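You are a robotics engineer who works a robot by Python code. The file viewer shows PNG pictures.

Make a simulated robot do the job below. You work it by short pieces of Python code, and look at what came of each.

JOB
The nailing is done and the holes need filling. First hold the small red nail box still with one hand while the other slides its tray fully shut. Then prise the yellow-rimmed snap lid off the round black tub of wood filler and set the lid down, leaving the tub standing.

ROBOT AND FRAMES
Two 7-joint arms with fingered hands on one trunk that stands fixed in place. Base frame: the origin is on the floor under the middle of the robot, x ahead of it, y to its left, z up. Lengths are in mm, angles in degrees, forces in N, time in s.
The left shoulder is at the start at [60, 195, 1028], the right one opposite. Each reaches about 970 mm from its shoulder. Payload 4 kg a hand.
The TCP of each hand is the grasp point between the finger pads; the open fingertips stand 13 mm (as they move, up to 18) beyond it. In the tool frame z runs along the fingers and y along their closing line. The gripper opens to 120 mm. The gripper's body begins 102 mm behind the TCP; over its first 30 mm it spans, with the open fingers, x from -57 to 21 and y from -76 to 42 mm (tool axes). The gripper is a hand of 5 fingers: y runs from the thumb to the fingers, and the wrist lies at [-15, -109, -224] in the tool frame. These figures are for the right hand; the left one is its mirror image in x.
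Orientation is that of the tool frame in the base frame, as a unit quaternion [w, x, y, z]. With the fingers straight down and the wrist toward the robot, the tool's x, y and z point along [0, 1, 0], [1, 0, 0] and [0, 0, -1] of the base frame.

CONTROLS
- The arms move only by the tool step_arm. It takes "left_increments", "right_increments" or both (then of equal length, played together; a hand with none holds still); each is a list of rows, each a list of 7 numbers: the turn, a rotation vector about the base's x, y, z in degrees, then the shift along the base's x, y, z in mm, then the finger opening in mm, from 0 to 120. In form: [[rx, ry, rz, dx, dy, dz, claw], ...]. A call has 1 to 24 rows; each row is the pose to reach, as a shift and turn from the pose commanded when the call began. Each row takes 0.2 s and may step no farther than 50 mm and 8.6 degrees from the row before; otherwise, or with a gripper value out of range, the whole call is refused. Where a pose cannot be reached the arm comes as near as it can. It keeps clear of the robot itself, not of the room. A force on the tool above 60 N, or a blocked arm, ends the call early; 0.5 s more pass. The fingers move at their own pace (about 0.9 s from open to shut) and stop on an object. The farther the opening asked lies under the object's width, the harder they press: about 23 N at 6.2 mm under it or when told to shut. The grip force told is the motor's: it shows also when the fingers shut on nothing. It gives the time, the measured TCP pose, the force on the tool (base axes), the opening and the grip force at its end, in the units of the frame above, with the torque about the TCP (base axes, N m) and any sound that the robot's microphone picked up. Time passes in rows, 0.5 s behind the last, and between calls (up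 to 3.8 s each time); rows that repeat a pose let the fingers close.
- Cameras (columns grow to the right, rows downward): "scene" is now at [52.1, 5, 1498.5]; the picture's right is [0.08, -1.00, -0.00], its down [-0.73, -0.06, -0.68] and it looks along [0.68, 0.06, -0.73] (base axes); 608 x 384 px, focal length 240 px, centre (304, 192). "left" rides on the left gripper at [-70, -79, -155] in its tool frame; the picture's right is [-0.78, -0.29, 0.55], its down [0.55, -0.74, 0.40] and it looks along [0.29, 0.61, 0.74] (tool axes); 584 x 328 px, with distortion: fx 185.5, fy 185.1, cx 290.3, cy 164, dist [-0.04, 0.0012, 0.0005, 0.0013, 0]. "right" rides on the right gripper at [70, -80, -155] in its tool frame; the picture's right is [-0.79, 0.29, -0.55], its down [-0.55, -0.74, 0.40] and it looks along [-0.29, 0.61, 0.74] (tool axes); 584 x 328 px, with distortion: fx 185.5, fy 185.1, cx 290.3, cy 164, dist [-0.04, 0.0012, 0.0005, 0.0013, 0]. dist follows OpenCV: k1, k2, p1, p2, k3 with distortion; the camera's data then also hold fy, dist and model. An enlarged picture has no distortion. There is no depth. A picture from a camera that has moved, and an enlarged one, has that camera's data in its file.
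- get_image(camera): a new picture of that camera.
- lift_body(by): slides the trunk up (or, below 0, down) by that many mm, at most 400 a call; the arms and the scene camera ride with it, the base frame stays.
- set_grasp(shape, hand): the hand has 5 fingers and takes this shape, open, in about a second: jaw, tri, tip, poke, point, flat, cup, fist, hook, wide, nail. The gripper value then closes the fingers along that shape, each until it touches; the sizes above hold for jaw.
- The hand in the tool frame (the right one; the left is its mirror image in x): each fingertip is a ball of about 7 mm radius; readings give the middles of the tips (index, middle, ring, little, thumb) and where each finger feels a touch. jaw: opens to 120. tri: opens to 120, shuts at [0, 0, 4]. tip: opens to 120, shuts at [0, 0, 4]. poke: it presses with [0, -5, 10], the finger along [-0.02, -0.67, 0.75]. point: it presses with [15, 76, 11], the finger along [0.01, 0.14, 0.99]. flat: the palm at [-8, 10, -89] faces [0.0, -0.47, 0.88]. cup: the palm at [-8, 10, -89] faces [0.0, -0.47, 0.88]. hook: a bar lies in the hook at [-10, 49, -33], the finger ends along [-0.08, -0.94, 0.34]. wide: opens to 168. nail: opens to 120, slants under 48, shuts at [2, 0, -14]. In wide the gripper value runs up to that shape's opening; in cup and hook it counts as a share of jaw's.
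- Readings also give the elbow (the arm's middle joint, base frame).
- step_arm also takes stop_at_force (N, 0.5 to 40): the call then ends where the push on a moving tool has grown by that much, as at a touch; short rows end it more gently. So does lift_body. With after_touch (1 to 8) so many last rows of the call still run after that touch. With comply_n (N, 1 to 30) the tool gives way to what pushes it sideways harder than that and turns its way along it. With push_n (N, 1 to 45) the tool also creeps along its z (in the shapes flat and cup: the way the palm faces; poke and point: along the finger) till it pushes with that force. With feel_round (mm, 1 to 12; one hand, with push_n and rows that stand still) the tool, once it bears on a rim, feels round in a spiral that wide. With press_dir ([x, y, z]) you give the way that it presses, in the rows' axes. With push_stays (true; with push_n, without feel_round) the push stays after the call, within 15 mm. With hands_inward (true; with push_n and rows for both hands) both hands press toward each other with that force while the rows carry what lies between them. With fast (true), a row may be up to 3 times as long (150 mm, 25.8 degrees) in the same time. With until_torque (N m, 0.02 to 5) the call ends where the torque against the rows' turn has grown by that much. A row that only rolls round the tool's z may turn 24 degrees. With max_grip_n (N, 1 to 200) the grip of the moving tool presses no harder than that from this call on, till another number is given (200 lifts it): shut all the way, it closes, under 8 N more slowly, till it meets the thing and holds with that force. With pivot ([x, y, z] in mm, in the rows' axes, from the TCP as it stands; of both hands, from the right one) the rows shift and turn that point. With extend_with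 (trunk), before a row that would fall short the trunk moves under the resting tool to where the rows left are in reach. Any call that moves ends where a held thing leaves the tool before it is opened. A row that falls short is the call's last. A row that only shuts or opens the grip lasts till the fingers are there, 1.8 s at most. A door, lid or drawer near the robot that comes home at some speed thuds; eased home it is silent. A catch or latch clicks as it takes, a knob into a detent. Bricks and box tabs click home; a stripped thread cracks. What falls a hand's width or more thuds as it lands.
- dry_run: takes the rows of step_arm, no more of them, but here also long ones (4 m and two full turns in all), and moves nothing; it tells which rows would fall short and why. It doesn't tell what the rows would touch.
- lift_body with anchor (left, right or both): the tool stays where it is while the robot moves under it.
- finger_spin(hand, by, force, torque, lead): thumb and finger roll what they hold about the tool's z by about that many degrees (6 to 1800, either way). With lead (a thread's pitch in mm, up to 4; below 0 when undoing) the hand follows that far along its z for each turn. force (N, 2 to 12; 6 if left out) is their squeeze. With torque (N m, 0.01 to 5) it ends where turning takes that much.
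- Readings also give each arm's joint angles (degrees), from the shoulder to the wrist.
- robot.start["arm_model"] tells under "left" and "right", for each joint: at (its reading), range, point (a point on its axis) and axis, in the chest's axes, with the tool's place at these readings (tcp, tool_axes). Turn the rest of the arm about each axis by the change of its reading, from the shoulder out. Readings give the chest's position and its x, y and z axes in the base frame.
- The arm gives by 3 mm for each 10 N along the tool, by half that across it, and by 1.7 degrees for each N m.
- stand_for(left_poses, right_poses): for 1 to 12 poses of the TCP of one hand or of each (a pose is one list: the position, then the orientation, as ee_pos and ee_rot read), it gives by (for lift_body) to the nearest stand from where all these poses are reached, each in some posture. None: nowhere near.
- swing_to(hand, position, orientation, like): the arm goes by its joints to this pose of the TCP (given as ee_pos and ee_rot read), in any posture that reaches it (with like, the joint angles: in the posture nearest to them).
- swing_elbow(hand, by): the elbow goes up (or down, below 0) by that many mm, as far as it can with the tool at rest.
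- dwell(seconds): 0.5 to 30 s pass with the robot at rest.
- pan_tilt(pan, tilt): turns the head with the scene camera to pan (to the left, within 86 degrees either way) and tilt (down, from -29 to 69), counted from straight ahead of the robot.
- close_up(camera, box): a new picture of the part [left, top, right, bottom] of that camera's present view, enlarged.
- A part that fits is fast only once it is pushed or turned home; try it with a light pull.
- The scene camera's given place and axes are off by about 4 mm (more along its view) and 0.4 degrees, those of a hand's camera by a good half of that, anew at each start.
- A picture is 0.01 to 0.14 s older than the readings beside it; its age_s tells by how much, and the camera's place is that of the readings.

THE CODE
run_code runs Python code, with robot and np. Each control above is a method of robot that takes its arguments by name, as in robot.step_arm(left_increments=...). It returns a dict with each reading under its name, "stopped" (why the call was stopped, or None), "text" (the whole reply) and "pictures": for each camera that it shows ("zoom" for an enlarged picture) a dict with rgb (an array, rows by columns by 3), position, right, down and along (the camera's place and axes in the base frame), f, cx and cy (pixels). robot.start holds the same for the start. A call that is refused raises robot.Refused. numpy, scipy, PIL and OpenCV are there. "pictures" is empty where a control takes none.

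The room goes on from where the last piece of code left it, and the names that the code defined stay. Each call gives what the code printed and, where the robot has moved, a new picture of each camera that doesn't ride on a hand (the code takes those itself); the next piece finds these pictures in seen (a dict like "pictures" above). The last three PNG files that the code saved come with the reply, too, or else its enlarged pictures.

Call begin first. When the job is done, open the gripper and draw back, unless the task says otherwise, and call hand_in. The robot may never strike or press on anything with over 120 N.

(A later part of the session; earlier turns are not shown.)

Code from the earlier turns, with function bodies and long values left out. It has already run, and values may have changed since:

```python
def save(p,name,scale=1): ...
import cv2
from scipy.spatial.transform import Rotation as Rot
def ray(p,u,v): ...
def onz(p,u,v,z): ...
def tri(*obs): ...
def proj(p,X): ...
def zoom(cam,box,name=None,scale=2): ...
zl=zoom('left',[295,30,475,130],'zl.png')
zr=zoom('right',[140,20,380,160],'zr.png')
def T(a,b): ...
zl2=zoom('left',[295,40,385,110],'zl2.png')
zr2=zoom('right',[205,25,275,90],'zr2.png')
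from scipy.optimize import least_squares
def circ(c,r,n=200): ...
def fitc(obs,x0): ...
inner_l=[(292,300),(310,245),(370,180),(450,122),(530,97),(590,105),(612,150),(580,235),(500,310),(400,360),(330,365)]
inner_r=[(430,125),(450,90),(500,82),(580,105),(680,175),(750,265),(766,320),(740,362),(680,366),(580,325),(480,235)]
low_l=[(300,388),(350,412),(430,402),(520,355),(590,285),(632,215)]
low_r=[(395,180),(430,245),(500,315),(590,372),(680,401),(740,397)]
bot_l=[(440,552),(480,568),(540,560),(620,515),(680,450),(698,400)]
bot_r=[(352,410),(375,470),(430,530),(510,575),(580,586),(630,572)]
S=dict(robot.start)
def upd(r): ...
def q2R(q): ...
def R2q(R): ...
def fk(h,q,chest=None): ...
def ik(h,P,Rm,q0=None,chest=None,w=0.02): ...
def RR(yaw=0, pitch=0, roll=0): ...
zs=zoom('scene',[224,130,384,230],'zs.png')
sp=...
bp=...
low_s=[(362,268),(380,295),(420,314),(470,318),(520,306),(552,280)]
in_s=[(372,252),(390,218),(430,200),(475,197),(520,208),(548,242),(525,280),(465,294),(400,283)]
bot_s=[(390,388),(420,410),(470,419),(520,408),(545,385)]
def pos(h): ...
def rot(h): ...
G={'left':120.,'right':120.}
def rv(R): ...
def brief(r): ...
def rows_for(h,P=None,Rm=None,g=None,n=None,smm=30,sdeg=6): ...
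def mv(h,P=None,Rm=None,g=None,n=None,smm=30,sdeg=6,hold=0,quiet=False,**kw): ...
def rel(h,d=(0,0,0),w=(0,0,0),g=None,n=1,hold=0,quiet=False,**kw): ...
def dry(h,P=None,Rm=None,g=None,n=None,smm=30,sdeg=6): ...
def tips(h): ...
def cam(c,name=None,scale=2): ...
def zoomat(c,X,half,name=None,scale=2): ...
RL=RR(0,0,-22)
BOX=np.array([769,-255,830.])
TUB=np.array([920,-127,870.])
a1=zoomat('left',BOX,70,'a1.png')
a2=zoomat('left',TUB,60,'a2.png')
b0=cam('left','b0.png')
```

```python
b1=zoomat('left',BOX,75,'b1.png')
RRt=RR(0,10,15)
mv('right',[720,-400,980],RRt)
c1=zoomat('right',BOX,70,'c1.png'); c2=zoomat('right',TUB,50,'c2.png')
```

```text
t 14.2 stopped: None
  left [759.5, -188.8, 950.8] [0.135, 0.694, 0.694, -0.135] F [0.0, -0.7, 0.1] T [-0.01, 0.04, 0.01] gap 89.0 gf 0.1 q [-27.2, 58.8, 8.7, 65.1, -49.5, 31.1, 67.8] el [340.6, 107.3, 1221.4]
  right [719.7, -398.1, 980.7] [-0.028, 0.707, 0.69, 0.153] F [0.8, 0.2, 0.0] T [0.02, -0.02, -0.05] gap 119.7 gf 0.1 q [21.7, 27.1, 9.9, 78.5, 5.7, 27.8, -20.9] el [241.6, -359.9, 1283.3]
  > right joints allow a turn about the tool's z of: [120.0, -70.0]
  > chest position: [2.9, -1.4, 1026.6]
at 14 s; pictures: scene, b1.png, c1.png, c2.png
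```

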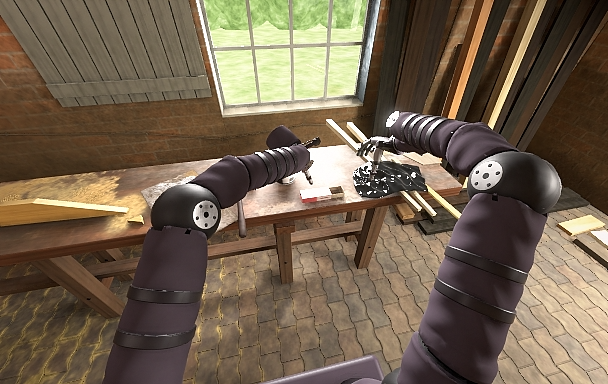

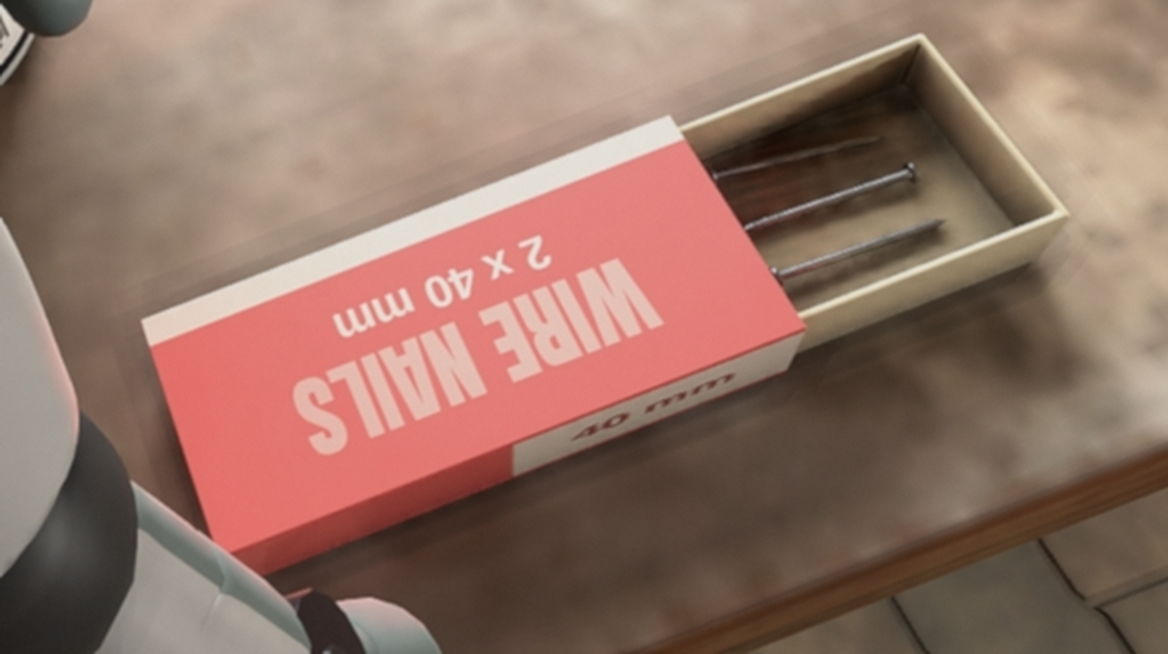

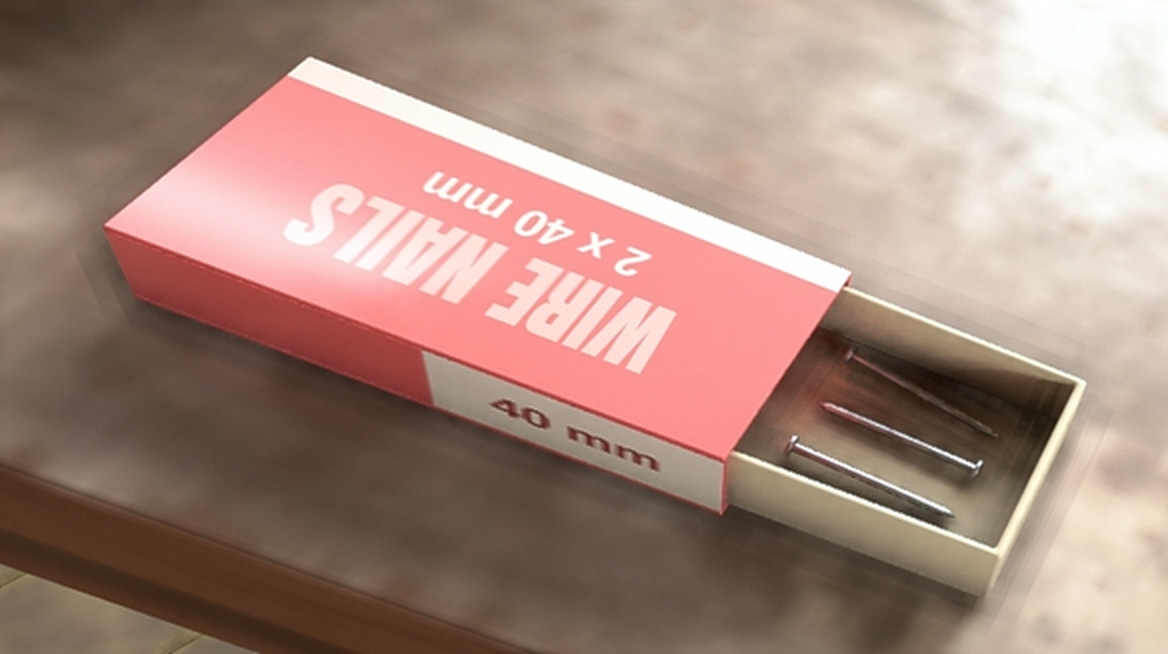

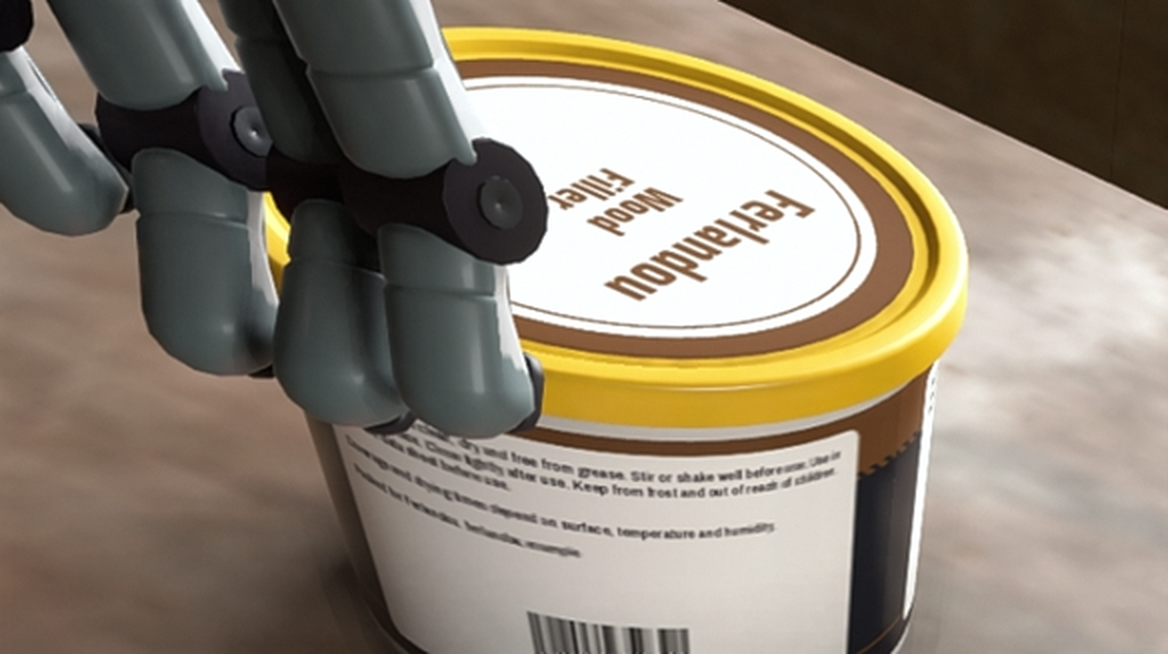

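```python
zl['cam']='left'; zr['cam']='right'; zs['cam']='scene'; zl2['cam']='left'; zr2['cam']='right'
OBS=[]
for k,(a,b) in bp.items(): OBS+=[(zl,k,a),(zr,k,b),(zs,k,sp[k])]
for k,v in dict(sl_near_left_top=(259,520),sl_far_left_top=(121,335),sl_far_right_top=(598,149),sl_near_right_top=(781,316),sl_near_left_bot=(236,564),sl_far_left_bot=(108,385),sl_near_right_bot=(730,373),tray_far_top=(825,74),tray_near_top=(1010,218),tray_near_bot=(950,274)).items(): OBS.append((a1,k,v))
for k,v in dict(sl_far_left_top=(141,320),sl_far_right_top=(668,115),sl_near_right_top=(806,327),sl_near_right_bot=(787,371),tray_far_top=(921,33),tray_near_top=(1069,213),tray_near_bot=(1032,263)).items(): OBS.append((b1,k,v))
for k,v in dict(sl_near_left_top=(104,226),sl_far_left_top=(309,56),sl_far_right_top=(852,271),sl_near_right_top=(724,461),sl_near_left_bot=(136,298),sl_near_right_bot=(722,516),tray_far_top=(1086,383),tray_near_top=(999,556),tray_near_bot=(984,597)).items(): OBS.append((c1,k,v))
CAL={c:np.zeros(6) for c in('left','right','scene')}
def fix(p,cal=None):
    e=(CAL if cal is None else cal)[p['cam']]
    M=np.stack([p['right'],p['down'],p['along']],1); M2=M@cv2.Rodrigues(np.radians(e[3:]))[0]
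    q=dict(p); q['position']=np.array(p['position'])+M@e[:3]; q['right'],q['down'],q['along']=M2.T; return q
def boxpts(b):
    cx,cy,yaw,L,W,H,z0,out=b; c,s=np.cos(np.radians(yaw)),np.sin(np.radians(yaw))
    f=lambda a,b_,z: np.array([cx+c*a-s*b_,cy+s*a+c*b_,z0+z])
    D={}
    for nx,a in(('near',-W/2),('far',W/2)):
        for ny,b_ in(('left',L/2),('right',-L/2)):
            for nz,z in(('top',H),('bot',0)): D[f'sl_{nx}_{ny}_{nz}']=f(a,b_,z)
        D[f'tray_{nx}_top']=f(a-np.sign(a)*1.3,-L/2-out,H-1.5); D[f'tray_{nx}_bot']=f(a-np.sign(a)*1.3,-L/2-out,1.2)
    return D
def res(x):
    cal={'left':x[8:14],'right':x[14:20],'scene':x[20:26]}; D=boxpts(x[:8]); out=[]
    for p,k,uv in OBS:
        q=fix(p,cal); dist=np.linalg.norm(D[k]-q['position'])
        out+=list((proj(q,D[k])-np.array(uv)/2)*dist/q['f']/0.6)
    out+=list(x[8:14]/[2,2,3,.2,.2,.2])+list(x[14:20]/[2,2,3,.2,.2,.2])+list(x[20:26]/[4,4,6,.4,.4,.4])
    return out
s=least_squares(res,np.r_[769,-230,0,120,51,26,814,57,np.zeros(18)])
print(s.x[:8].round(1)); print(s.x[8:].reshape(3,6).round(2)); print(np.std(s.fun), np.sqrt(np.diag(np.linalg.inv(s.jac.T@s.jac)))[:8].round(1))
CAL={'left':s.x[8:14],'right':s.x[14:20],'scene':s.x[20:26]}; B0=s.x[:8].copy()
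in_a=[(288,250),(305,175),(370,100),(470,50),(570,37),(680,55),(760,110),(796,200),(770,275),(690,340),(560,385),(440,383),(330,330)]
low_a=[(275,310),(320,372),(400,418),(490,438),(600,425),(700,385),(780,322)]
low_c=[(545,422),(650,428),(780,418),(880,392),(940,355)]
bot_a=[(400,580),(470,618),(560,633),(660,610),(740,548)]
print(fitc([(fix(zl2),low_l),(fix(zr2),low_r),(fix(zs),low_s),(fix(a2),low_a),(fix(c2),low_c)],[901,-127,905,55]))
print(fitc([(fix(zl2),inner_l),(fix(zr2),inner_r),(fix(zs),in_s),(fix(a2),in_a)],[901,-127,905,55]))
print(fitc([(fix(zl2),bot_l),(fix(zr2),bot_r),(fix(zs),bot_s),(fix(a2),bot_a)],[901,-127,815,45]))
```

```text
[ 7.774e+02 -2.353e+02 -3.000e-01  1.241e+02  5.080e+01  2.490e+01
  8.001e+02  5.810e+01]
[[ 1.85  0.56  6.63 -0.26  0.44  0.17]
 [ 4.77  2.81  3.44 -0.19 -0.08 -0.04]
 [ 4.63 -0.22  6.04  0.02  0.43 -0.2 ]]
1.0980640349073845 [1.8 1.  0.1 0.2 0.2 0.2 0.9 0.2]
(array([ 933.9, -128.8,  880.3,   56.9]), array([-0. ,  0.5,  1.1,  1.2, -0.3, -0. ,  0. , -0.6, -1.7, -1.9, -0.9,
        0.2,  0.3, -0.7, -0.2,  0.6,  1.4,  1. ,  0.7, -0.3, -0.6,  0. ,
       -0.8, -1.1, -0.1,  2.9,  1. , -0.6, -0.6, -0.2]))
(array([ 935.7, -129.9,  887.8,   50.7]), array([-0.6, -0.4, -4.1, -2.9, -1.7,  0.4,  0.5, -0.2, -2.4, -2. , -0.2,
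       -0.1,  0.6, -0.5, -2.3, -5.5, -4.7, -1.7,  0.6,  0.7, -0.4, -2.4,
        0.8,  2. ,  2.6,  1.9,  1.8,  0.3, -0.3, -4.1, -2.2,  2. ,  1.4,
        2.1,  3. ,  2.4,  2. ,  1. ,  1.8,  2.4,  1.6,  1.9,  2.3,  2.2]))
(array([ 934.8, -129.7,  798.5,   49.5]), array([-0.2,  0.8,  0.4, -1. , -0.2,  0.1,  0.2,  0.2,  0.6,  0.4, -0.9,
       -1.2,  0.7, -0.9, -0.2,  1.8,  1.5,  0.2, -1.1, -0.7, -0.6, -0.1]))
at 14 s; pictures: none, as the robot has not moved
```

```python
r=upd(robot.set_grasp(shape='poke',hand='right')); print(r['text'])
print(tips('right').round())
zoomat('scene',pos('right')+[0,0,50],50,'s.png'); cam('right','r.png')
```

```text
t: 15.8
left_ee_pos: [759.5, -188.9, 950.9]
left_ee_rot: [0.135, 0.694, 0.694, -0.135]
left_ft_force: [0.1, 0.1, -0.3]
left_ft_torque: [0.01, 0.01, 0.0]
left_finger_gap: 89.0
left_grasp_force: 0.2
left_shape: jaw
left_fingertips: [[-6.1, 52.0, 5.2], [10.3, 52.4, 4.7], [26.6, 52.7, 0.4], [41.9, 55.5, -14.4], [0.0, -53.4, 4.1]]
left_joint angles: [-27.2, 58.8, 8.7, 65.1, -49.5, 31.1, 67.8]
left_elbow: [340.6, 107.3, 1221.4]
right_ee_pos: [719.5, -398.1, 981.0]
right_ee_rot: [-0.028, 0.709, 0.688, 0.153]
right_ft_force: [-0.9, 0.4, 0.3]
right_ft_torque: [-0.03, 0.01, 0.03]
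right_finger_gap: 0.0
right_grasp_force: 0.1
right_shape: poke
right_fingertips: [[0.1, 8.1, 7.6], [-9.0, -7.8, -49.8], [-24.2, -11.5, -58.0], [-38.9, -11.3, -67.5], [11.0, 8.0, -42.8]]
right_joint angles: [21.7, 27.0, 9.9, 78.5, 5.7, 27.8, -20.8]
right_elbow: [241.6, -359.9, 1283.3]
trunk travel left (down, up): [-450.0, 140.0]
chest position: [2.9, -1.4, 1026.6]
chest axes: [[1.0, 0.0, -0.0026], [0.0, 1.0, 0.0014], [0.0026, -0.0014, 1.0]]
head pan, tilt: [-12.0, 41.9]
[[ 729. -397.  975.]
 [ 703. -419. 1025.]
 [ 698. -435. 1028.]
 [ 696. -452. 1033.]
 [ 720. -399. 1026.]]
at 16 s; pictures: scene, s.png, r.png
```

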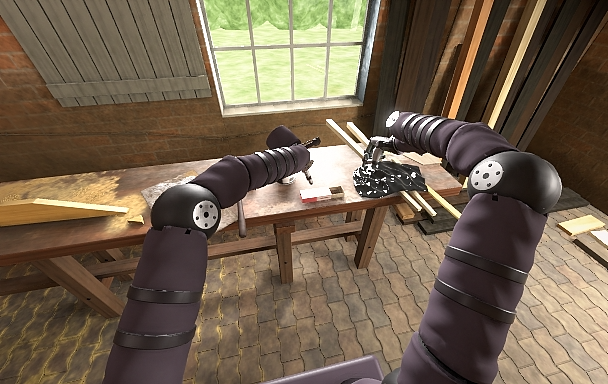

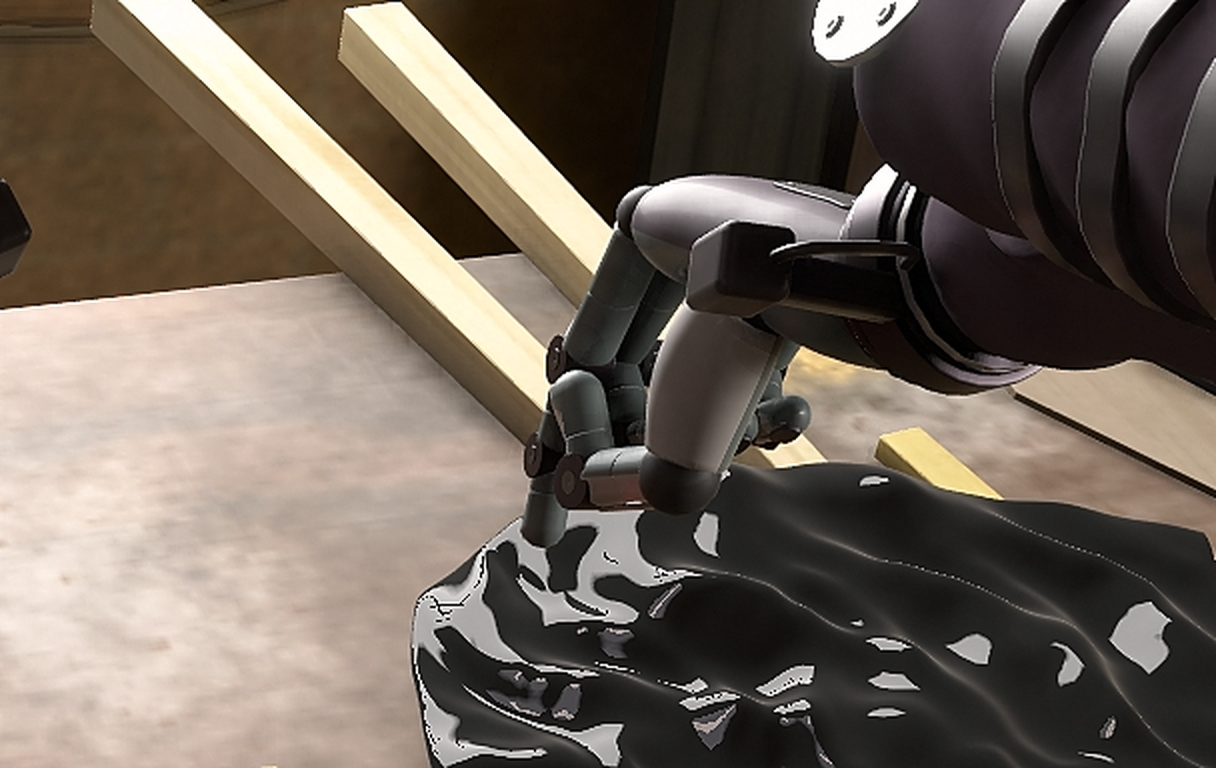

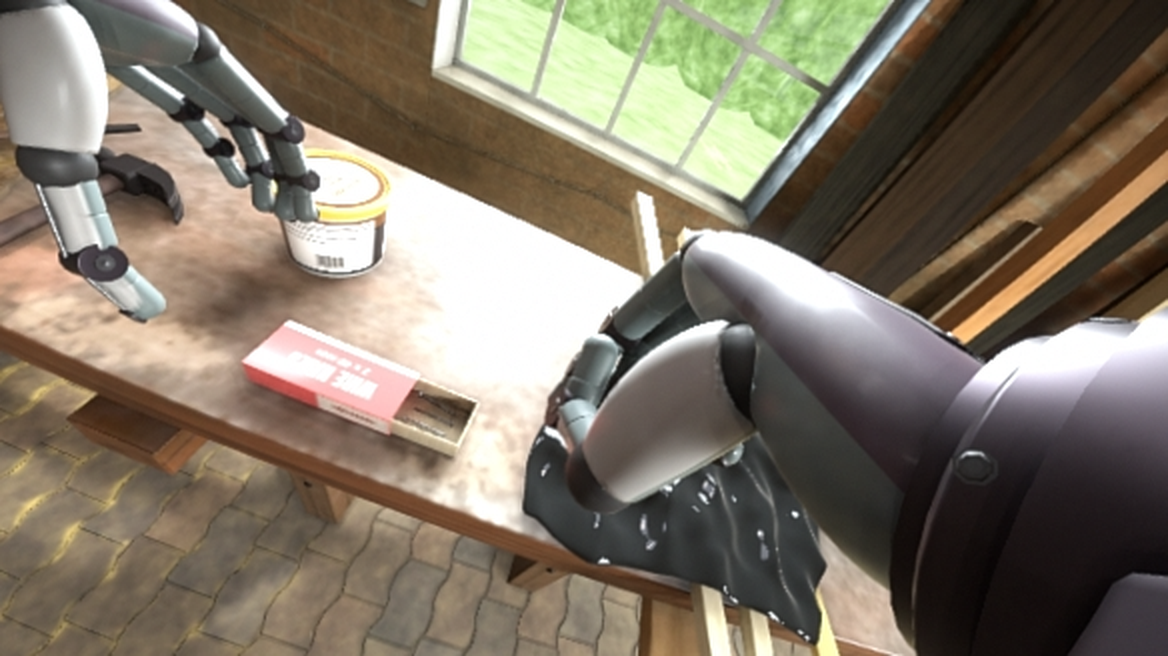

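```python
b0['cam']='left'
for u,v in[(808,265),(850,335),(920,398)]: print('sheet',onz(fix(b0),u/2,v/2,800).round())
G['right']=0.
RP=RR(0,15,22); tipR=np.array(S['right_fingertips'][0])
P=np.array([777,-380,850.])-RP@tipR
mv('right',P,RP)
print(tips('right').round(1))
d1=zoomat('left',[777,-350,820],60,'d1.png')
```

```text
sheet [ 890. -450.  800.]
sheet [ 802. -428.  800.]
sheet [ 732. -434.  800.]
t 17.4 stopped: None
  left [759.6, -188.9, 950.9] [0.135, 0.694, 0.694, -0.135] F [0.1, -0.2, 0.1] T [0.0, 0.02, 0.01] gap 89.0 gf 0.0 q [-27.3, 58.7, 8.6, 65.2, -49.5, 31.0, 67.9] el [345.1, 104.6, 1222.6]
  right [764.3, -382.1, 854.2] [-0.046, 0.704, 0.673, 0.223] F [-0.2, 0.4, 1.0] T [0.0, -0.01, 0.03] gap 0.0 gf 0.0 q [33.6, 43.4, 23.0, 73.7, 13.9, 17.3, -34.3] el [292.3, -402.1, 1198.9]
  > right joints allow a turn about the tool's z of: [110.0, -60.0]
  > chest position: [3.1, -1.6, 1026.7]
[[ 766.6 -380.2  849.9]
 [ 743.  -410.   899.6]
 [ 738.5 -427.6  902.4]
 [ 735.6 -441.9  903.4]
 [ 756.2 -392.5  899.9]]
at 17 s; pictures: scene, d1.png
```

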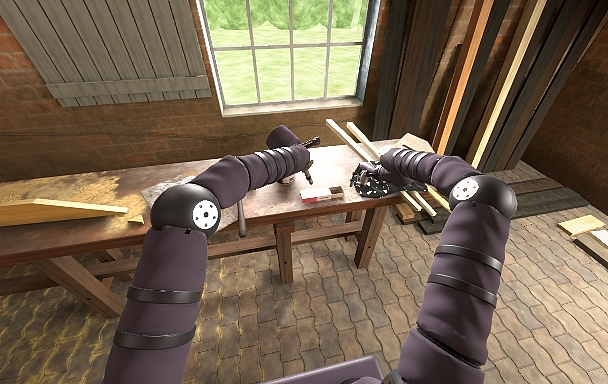

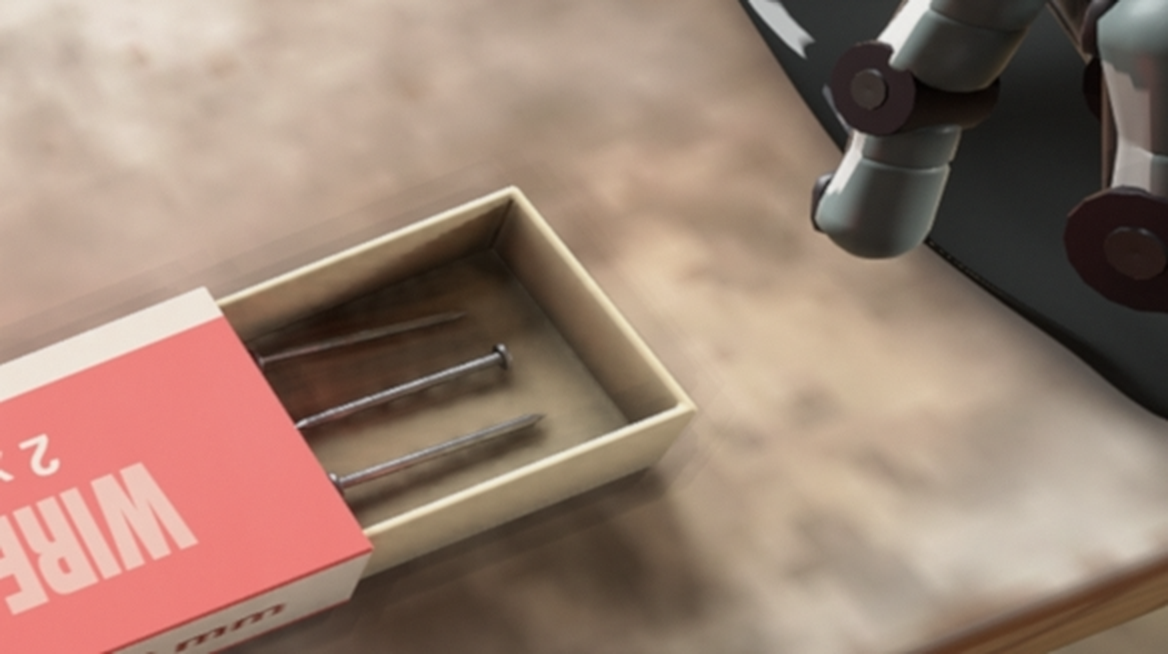

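```python
print(S['right_fingertips'], proj(fix(d1),tips('right')[0])*2)
r=rel('right',[10,0,-22],n=2,quiet=True)
r=rel('right',[0,0,-28],n=14,stop_at_force=3); print(tips('right').round(1))
r=upd(robot.dwell(seconds=0.5)); brief(r)
rel('right',[0,0,7],n=1); print(tips('right').round(1))
d2=zoomat('left',[777,-350,820],60,'d2.png')
```

```text
[[0.1, 1.1, 5.1], [-8.7, -7.4, -56.2], [-23.9, -9.5, -66.3], [-36.8, -10.8, -73.2], [7.6, 3.9, -46.8]] [833.65112449 206.89836104]
t 21.5 stopped: stopped in row 13 (right hand): the force on the tool changed by as much as was asked; the commanded pose now lies on the row's line, as far along as the tool got
  left [759.6, -188.9, 950.7] [0.135, 0.694, 0.694, -0.135] F [-0.5, 0.1, -0.3] T [-0.02, 0.0, 0.0] gap 89.0 gf 0.1 q [-27.2, 58.8, 8.6, 65.1, -49.5, 31.0, 67.8] el [340.8, 106.8, 1220.4]
  right [777.8, -381.7, 813.3] [-0.046, 0.704, 0.672, 0.224] F [0.3, -0.2, 1.6] T [-0.05, 0.01, -0.01] gap 0.0 gf 0.1 q [34.4, 49.6, 24.3, 69.5, 12.7, 16.1, -36.3] el [306.8, -404.6, 1165.1]
  > right_touch: [[-4.4, -1.7, 11.3], -, -, -, -]
  > right joints allow a turn about the tool's z of: [110.0, -50.0]
  > chest position: [3.0, -1.5, 1026.6]
  > stopped in row 13 (right hand): the force on the tool changed by as much as was asked; the commanded pose now lies on the row's line, as far along as the tool got
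[[ 779.  -378.6  808.6]
 [ 756.4 -409.6  858.6]
 [ 751.9 -427.2  861.4]
 [ 748.9 -441.6  862.4]
 [ 769.7 -392.2  859. ]]
t 22.0 stopped: None
  left [759.5, -188.9, 950.9] [0.135, 0.694, 0.694, -0.135] F [0.8, -0.9, 0.1] T [0.0, -0.01, -0.02] gap 89.0 gf 0.0 q [-27.2, 58.7, 8.6, 65.1, -49.5, 31.0, 67.8] el [341.0, 104.6, 1222.2]
  right [777.6, -381.8, 813.6] [-0.046, 0.704, 0.672, 0.224] F [-1.0, -0.8, 1.7] T [-0.01, 0.0, 0.0] gap 0.0 gf 0.1 q [34.4, 49.6, 24.3, 69.5, 12.7, 16.1, -36.3] el [309.9, -407.9, 1166.1]
  > left_mean force: [-0.28, -0.22, 0.13]
  > right_mean force: [-0.38, -0.87, 1.78]
  > right_touch: [[-3.2, -1.3, 11.5], -, -, -, -]
  > chest position: [2.9, -1.5, 1026.7]
t 23.2 stopped: None
  left [759.6, -188.9, 950.9] [0.135, 0.694, 0.694, -0.135] F [-0.1, 0.9, -1.1] T [0.0, 0.02, -0.03] gap 89.0 gf 0.0 q [-27.2, 58.7, 8.6, 65.2, -49.5, 31.0, 67.9] el [341.0, 104.6, 1222.2]
  right [776.9, -382.1, 818.9] [-0.046, 0.704, 0.672, 0.223] F [-0.8, -0.2, 0.8] T [0.0, -0.02, -0.01] gap 0.0 gf 0.1 q [34.3, 48.7, 24.1, 69.9, 12.8, 16.4, -35.9] el [307.9, -407.8, 1170.3]
  > right joints allow a turn about the tool's z of: [110.0, -50.0]
  > chest position: [3.1, -1.6, 1026.6]
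[[ 777.6 -379.5  815.5]
 [ 755.6 -410.   864.3]
 [ 751.1 -427.6  867.1]
 [ 748.1 -441.9  868.1]
 [ 768.8 -392.5  864.6]]
at 23 s; pictures: scene, d2.png
```

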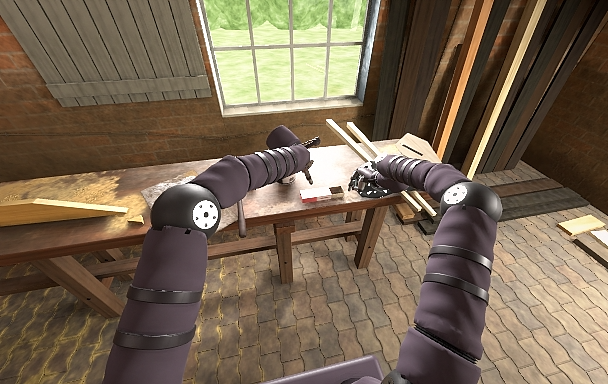

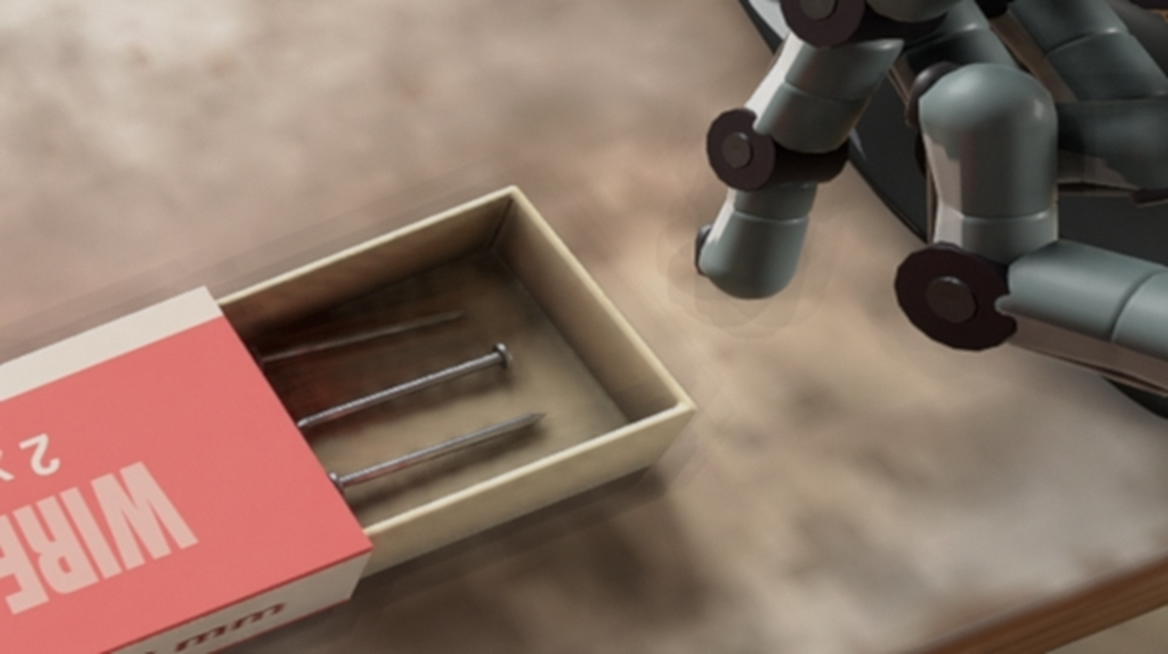

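```python
RL=RR(0,0,-17)
dry('left',[777,-210,820],RL)
mv('left',[777.4,-210,870],RL,g=80,quiet=True)
mv('left',[777.4,-210,820.5],RL,smm=8,stop_at_force=4)
print(tips('left').round(1))
zoomat('left',[777,-230,815],90,'l.png'); zoomat('right',[777,-230,815],90,'r.png')
```

```text
every row is in reach
left fingertips at the last pose, as now bent (base frame): [[828.0, -217.0, 818.0], [828.0, -200.0, 813.0], [829.0, -183.0, 813.0], [831.0, -165.0, 823.0], [723.0, -210.0, 817.0]]
t 27.1 stopped: None
  left [776.0, -209.5, 821.1] [0.104, 0.7, 0.699, -0.105] F [-0.1, -0.2, -0.6] T [-0.01, 0.03, -0.04] gap 80.6 gf 0.0 q [-29.4, 74.5, 1.5, 56.2, -52.9, 26.4, 71.9] el [365.7, 51.0, 1139.2]
  right [776.7, -383.0, 820.4] [-0.046, 0.704, 0.672, 0.223] F [-1.4, -0.4, -0.4] T [0.02, -0.01, 0.0] gap 0.0 gf 0.1 q [34.3, 48.7, 24.1, 69.9, 12.8, 16.5, -35.9] el [307.9, -407.8, 1170.3]
  > left joints allow a turn about the tool's z of: [60.0, -30.0]
  > chest position: [3.2, -1.7, 1026.6]
[[ 823.8 -215.9  819.4]
 [ 823.2 -200.4  812.9]
 [ 823.8 -183.6  812.5]
 [ 826.4 -164.6  823.6]
 [ 727.4 -210.   816.8]]
at 27 s; pictures: scene, l.png, r.png
```

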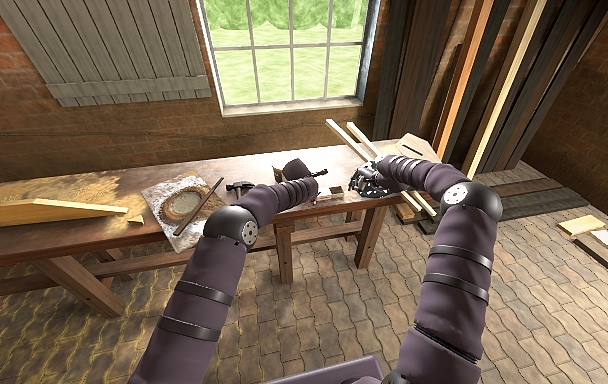

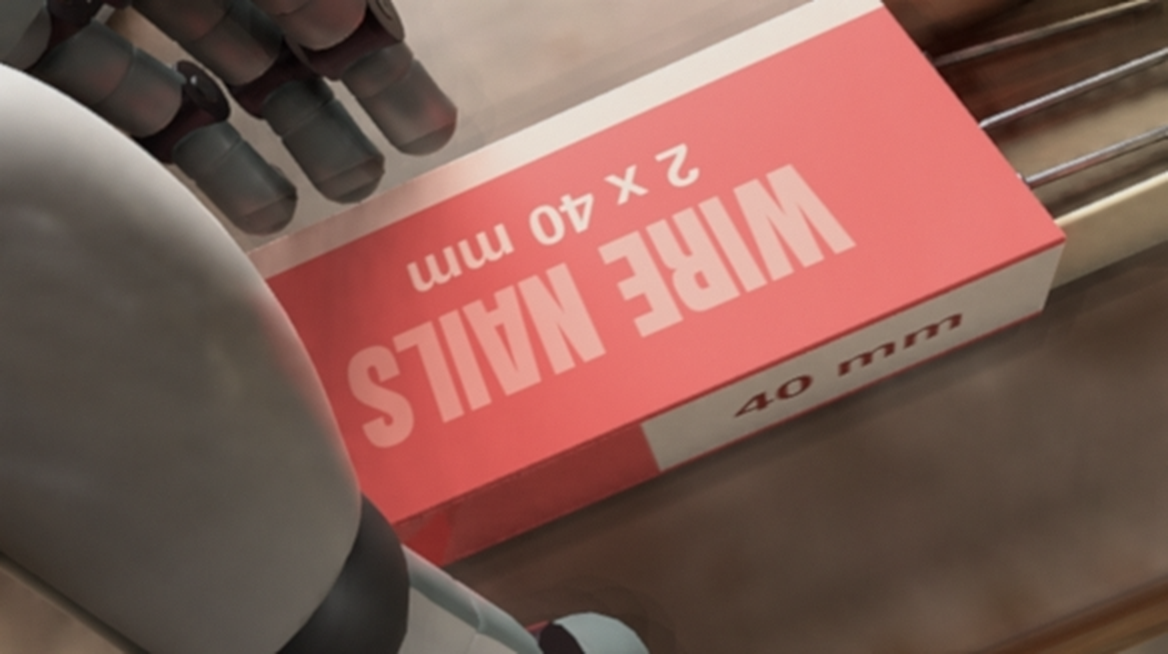

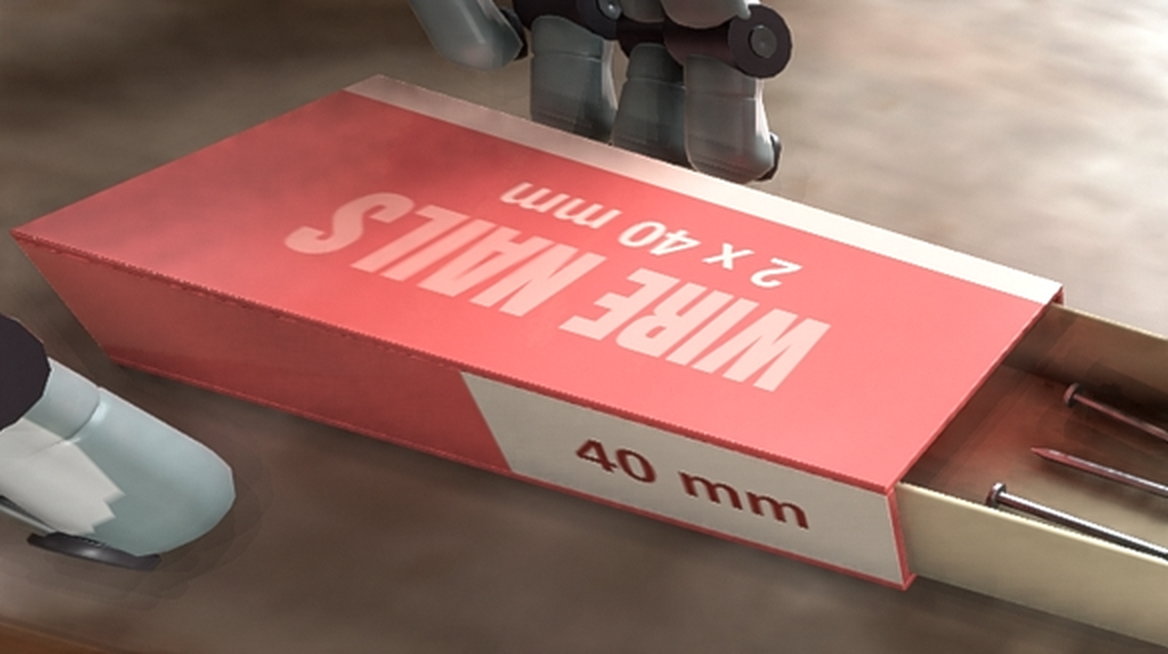

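```python
rel('left',[1,0,-1],g=62,n=1,hold=1,quiet=True,max_grip_n=10)
rel('left',g=55,n=1,hold=1,quiet=True)
rel('left',g=40,n=1,hold=3)
print(tips('left').round(1))
e1=zoomat('left',[777,-280,815],100,'l.png'); e2=zoomat('right',[777,-260,815],130,'r.png')
```

```text
t 30.8 stopped: None
  left [776.8, -209.9, 818.2] [0.104, 0.7, 0.699, -0.105] F [-0.2, 0.7, 0.0] T [0.01, 0.01, -0.04] gap 46.0 gf 10.2 q [-29.3, 74.8, 1.6, 55.9, -52.9, 26.4, 71.8] el [364.4, 53.3, 1138.0]
  right [776.7, -383.0, 820.4] [-0.046, 0.704, 0.672, 0.223] F [-0.1, -0.1, 0.9] T [0.0, -0.01, 0.01] gap 0.0 gf 0.1 q [34.3, 48.7, 24.1, 69.9, 12.8, 16.5, -35.9] el [307.9, -407.8, 1170.3]
  > left_mean force: [-0.07, -0.03, 0.0]
  > left_touch: [[-5.7, 25.3, 4.6], [11.4, 24.1, 4.3], [27.2, 23.6, -0.2], [40.4, 22.4, -13.4], [-0.5, -27.0, 4.2]]
  > right_mean force: [-0.04, -0.19, -0.07]
  > left joints allow a turn about the tool's z of: [60.0, -30.0]
  > chest position: [3.2, -1.7, 1026.6]
[[ 807.  -217.   816.4]
 [ 806.1 -200.9  810.9]
 [ 805.1 -182.9  810.9]
 [ 802.9 -165.1  820.2]
 [ 744.7 -211.8  815. ]]
at 31 s; pictures: scene, l.png, r.png
```

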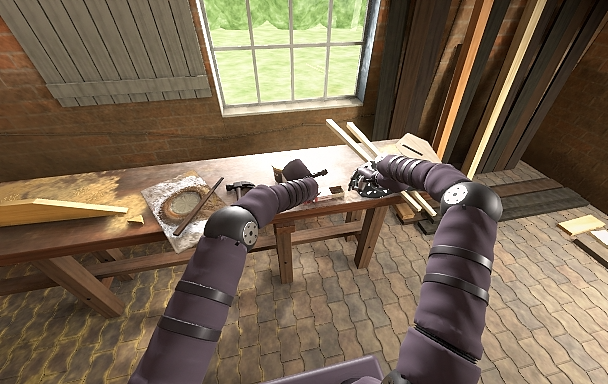

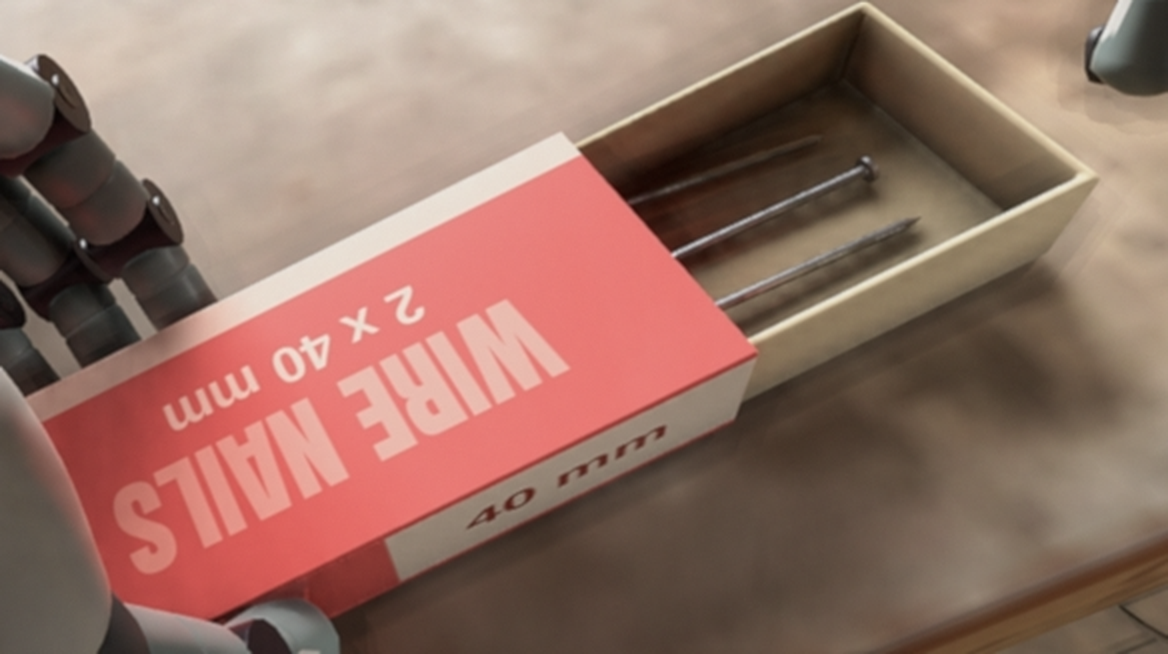

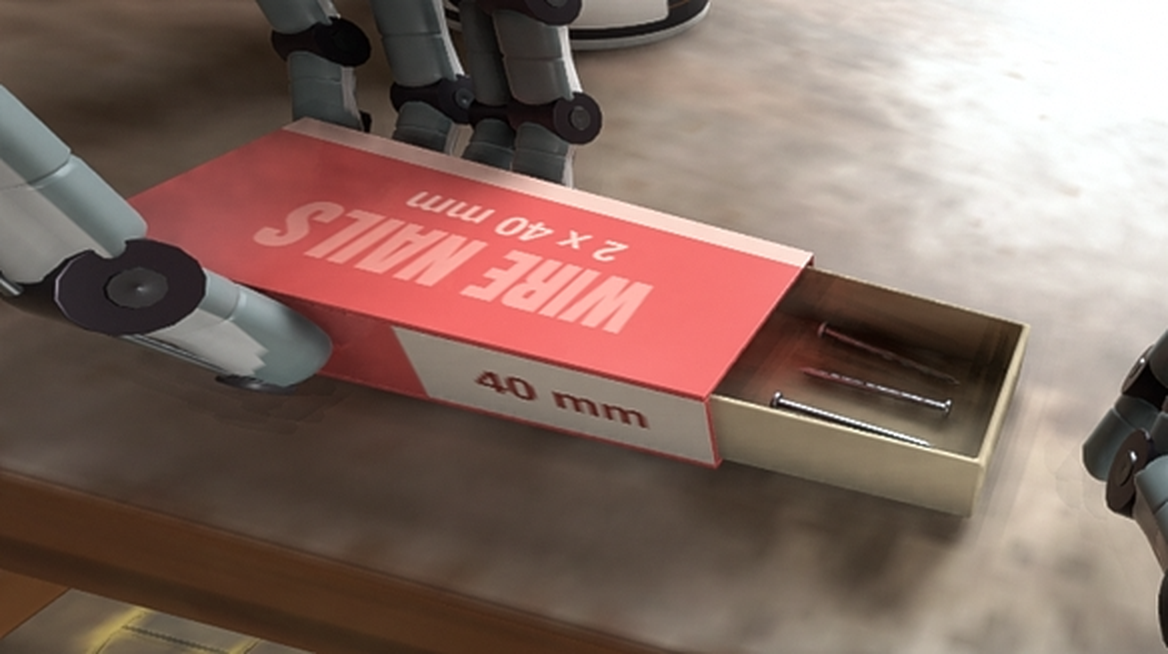

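```python
def fitbox(obs,b0):
    def res(x):
        b=b0.copy(); b[[0,1,2,6,7]]=x; D=boxpts(b); out=[]
        for p,k,uv in obs:
            q=fix(p); out+=list((proj(q,D[k])-np.array(uv)/2)*np.linalg.norm(D[k]-q['position'])/q['f'])
        return out
    s=least_squares(res,b0[[0,1,2,6,7]]); b=b0.copy(); b[[0,1,2,6,7]]=s.x; print(b.round(1).tolist(),np.std(s.fun).round(2)); return b
o=[(e1,k,v) for k,v in dict(sl_far_right_top=(561,131),sl_near_right_top=(758,350),sl_near_right_bot=(735,420),tray_far_top=(865,1),tray_near_top=(1099,178),tray_near_bot=(1050,252)).items()]
o+=[(e2,k,v) for k,v in dict(sl_far_left_top=(304,117),sl_far_right_top=(813,253),sl_near_right_top=(706,399),sl_near_right_bot=(716,468),tray_far_top=(1031,325),tray_near_top=(983,463),tray_near_bot=(969,516)).items()]
B1=fitbox(o,B0)
D=boxpts(B1); tend=(D['tray_far_top']+D['tray_near_top'])/2; send=(D['sl_far_right_top']+D['sl_near_right_top'])/2; print(tend,send)
print(tips('right')[0])
```

```text
[777.3, -235.2, 3.2, 124.1, 50.8, 24.9, 798.8, 58.7] 0.74
[ 784.0154486  -355.7329681   822.18481509] [ 780.76343117 -297.0937272   823.68481509]
[ 777.36909509 -380.4118283   816.95563083]
at 31 s; pictures: none, as the robot has not moved
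```

```python
u=np.array([-0.056,0.998,0])
rel('right',np.array([784.7,-368,813.5])-tips('right')[0],n=3,quiet=True); print(tips('right')[0])
r=rel('right',u*50,n=12,stop_at_force=8); print(tips('right')[0])
e1=zoomat('left',[777,-290,815],80,'l.png'); e2=zoomat('right',[777,-260,815],130,'r.png')
```

```text
[ 784.1708506  -367.30785483  812.95896195]
t 34.9 stopped: None
  left [776.9, -209.8, 818.3] [0.104, 0.7, 0.699, -0.105] F [0.1, 0.0, -0.2] T [-0.01, 0.0, 0.04] gap 45.8 gf 10.3 q [-29.3, 74.8, 1.6, 55.9, -52.9, 26.4, 71.8] el [364.4, 53.3, 1138.0]
  right [782.3, -319.1, 815.4] [-0.046, 0.704, 0.672, 0.224] F [-0.5, 0.0, 0.0] T [0.03, 0.0, -0.01] gap 0.0 gf 0.0 q [27.9, 47.5, 20.7, 76.0, 14.2, 9.2, -32.8] el [317.7, -381.3, 1185.7]
  > left_touch: [[-6.1, 24.5, 4.5], [11.3, 24.3, 3.8], [26.8, 22.9, -0.7], [39.7, 23.3, -13.7], [-0.3, -27.0, 3.7]]
  > right_touch: [[5.8, -2.3, 7.9], -, -, -, -]
  > right joints allow a turn about the tool's z of: [40.0, -70.0]
  > chest position: [3.2, -1.6, 1026.6]
[ 783.57605664 -317.76255938  810.27721442]
at 35 s; pictures: scene, l.png, r.png
```

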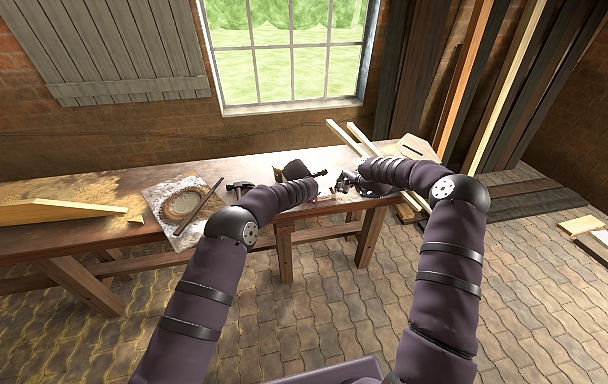

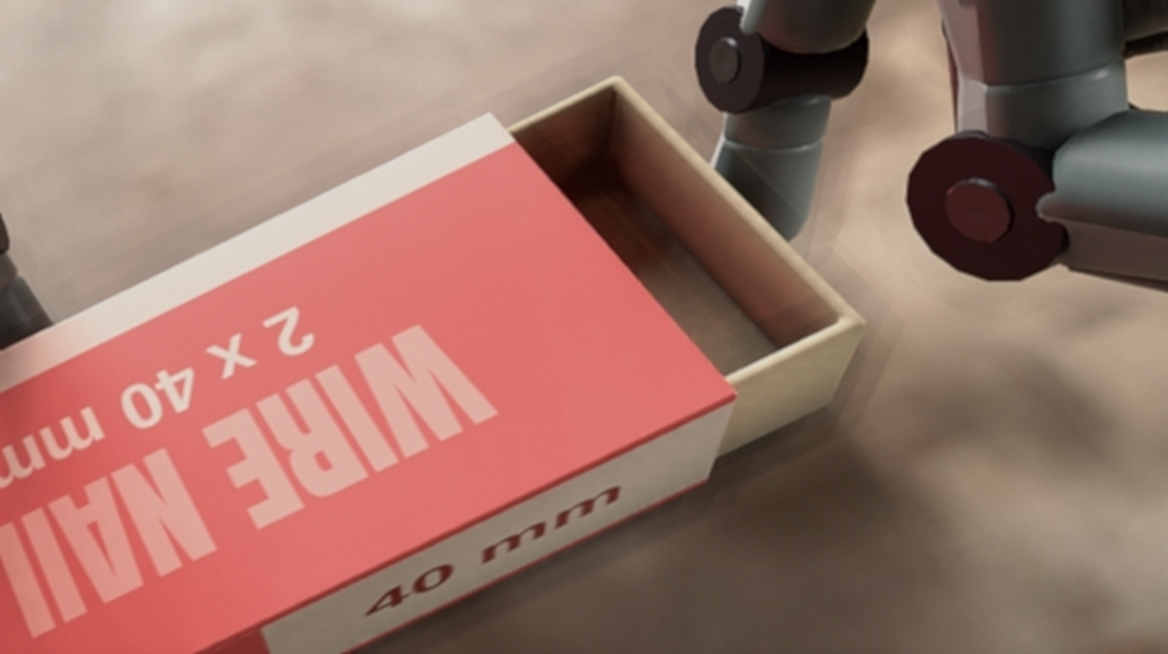

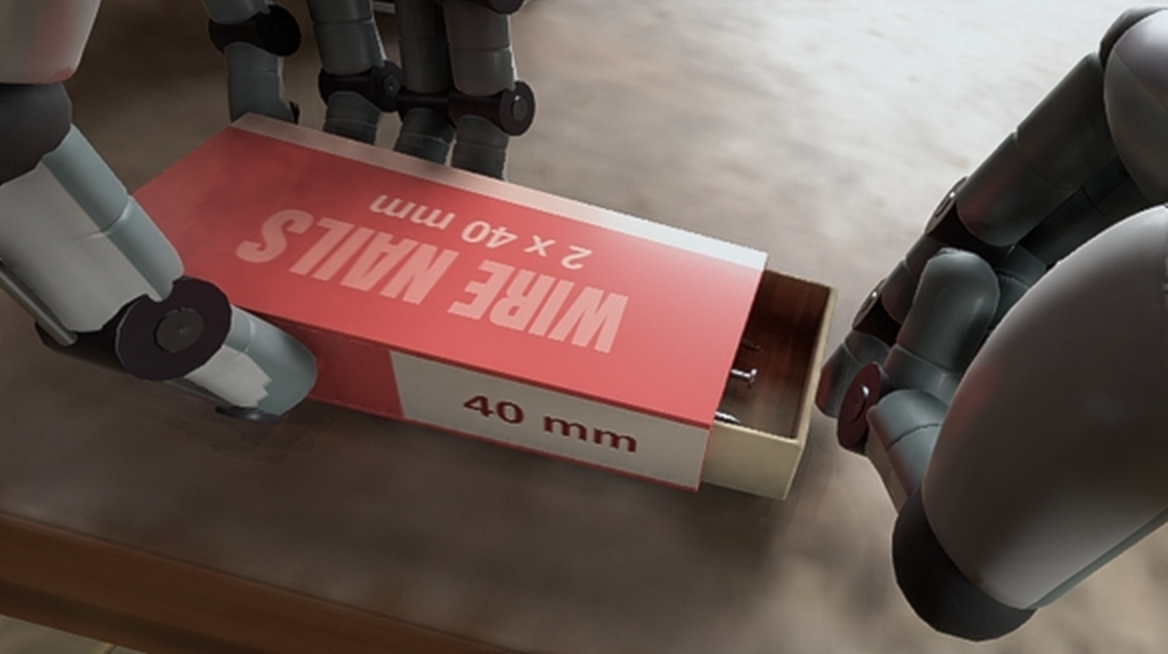

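```python
o=[(e1,k,v) for k,v in dict(sl_far_right_top=(490,112),sl_near_right_top=(737,396),sl_near_right_bot=(706,484),tray_far_top=(618,75),tray_near_top=(866,322),tray_near_bot=(832,402)).items()]
o+=[(e2,k,v) for k,v in dict(sl_far_left_top=(248,112),sl_far_right_top=(768,253),sl_near_right_top=(711,427),sl_near_right_bot=(698,491),tray_far_top=(838,289),tray_near_top=(802,444),tray_near_bot=(786,499)).items()]
B2=fitbox(o,B1)
r=rel('right',u*(B2[7]-3)+[0,0,2.5],n=8,stop_at_force=6); print(tips('right')[0])
e1=zoomat('left',[780,-297,815],55,'l.png'); e2=zoomat('right',[780,-297,815],70,'r.png')
```

```text
[775.9, -234.0, 3.3, 124.1, 50.8, 24.9, 797.4, 19.0] 1.18
t 37.1 stopped: None
  left [776.8, -209.9, 818.4] [0.104, 0.7, 0.699, -0.105] F [0.7, 0.5, 0.6] T [-0.05, 0.0, -0.03] gap 45.4 gf 9.8 q [-29.3, 74.8, 1.6, 55.9, -52.9, 26.4, 71.8] el [364.4, 53.3, 1138.0]
  right [780.8, -302.1, 817.6] [-0.046, 0.704, 0.672, 0.224] F [0.6, -0.3, 0.1] T [-0.02, 0.03, -0.02] gap 0.0 gf 0.0 q [25.9, 46.8, 19.7, 77.8, 14.8, 7.5, -31.9] el [318.0, -374.1, 1188.9]
  > left_touch: [[-6.4, 24.6, 5.2], [11.7, 24.1, 4.1], [27.5, 23.2, -0.4], [39.9, 21.5, -15.7], [-0.2, -26.8, 4.3]]
  > right_touch: [[7.6, -1.0, 7.3], -, -, -, -]
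  > right joints allow a turn about the tool's z of: [40.0, -70.0]
  > chest position: [3.2, -1.5, 1026.6]
[ 781.63034702 -298.94682899  813.3165392 ]
at 37 s; pictures: scene, l.png, r.png
```

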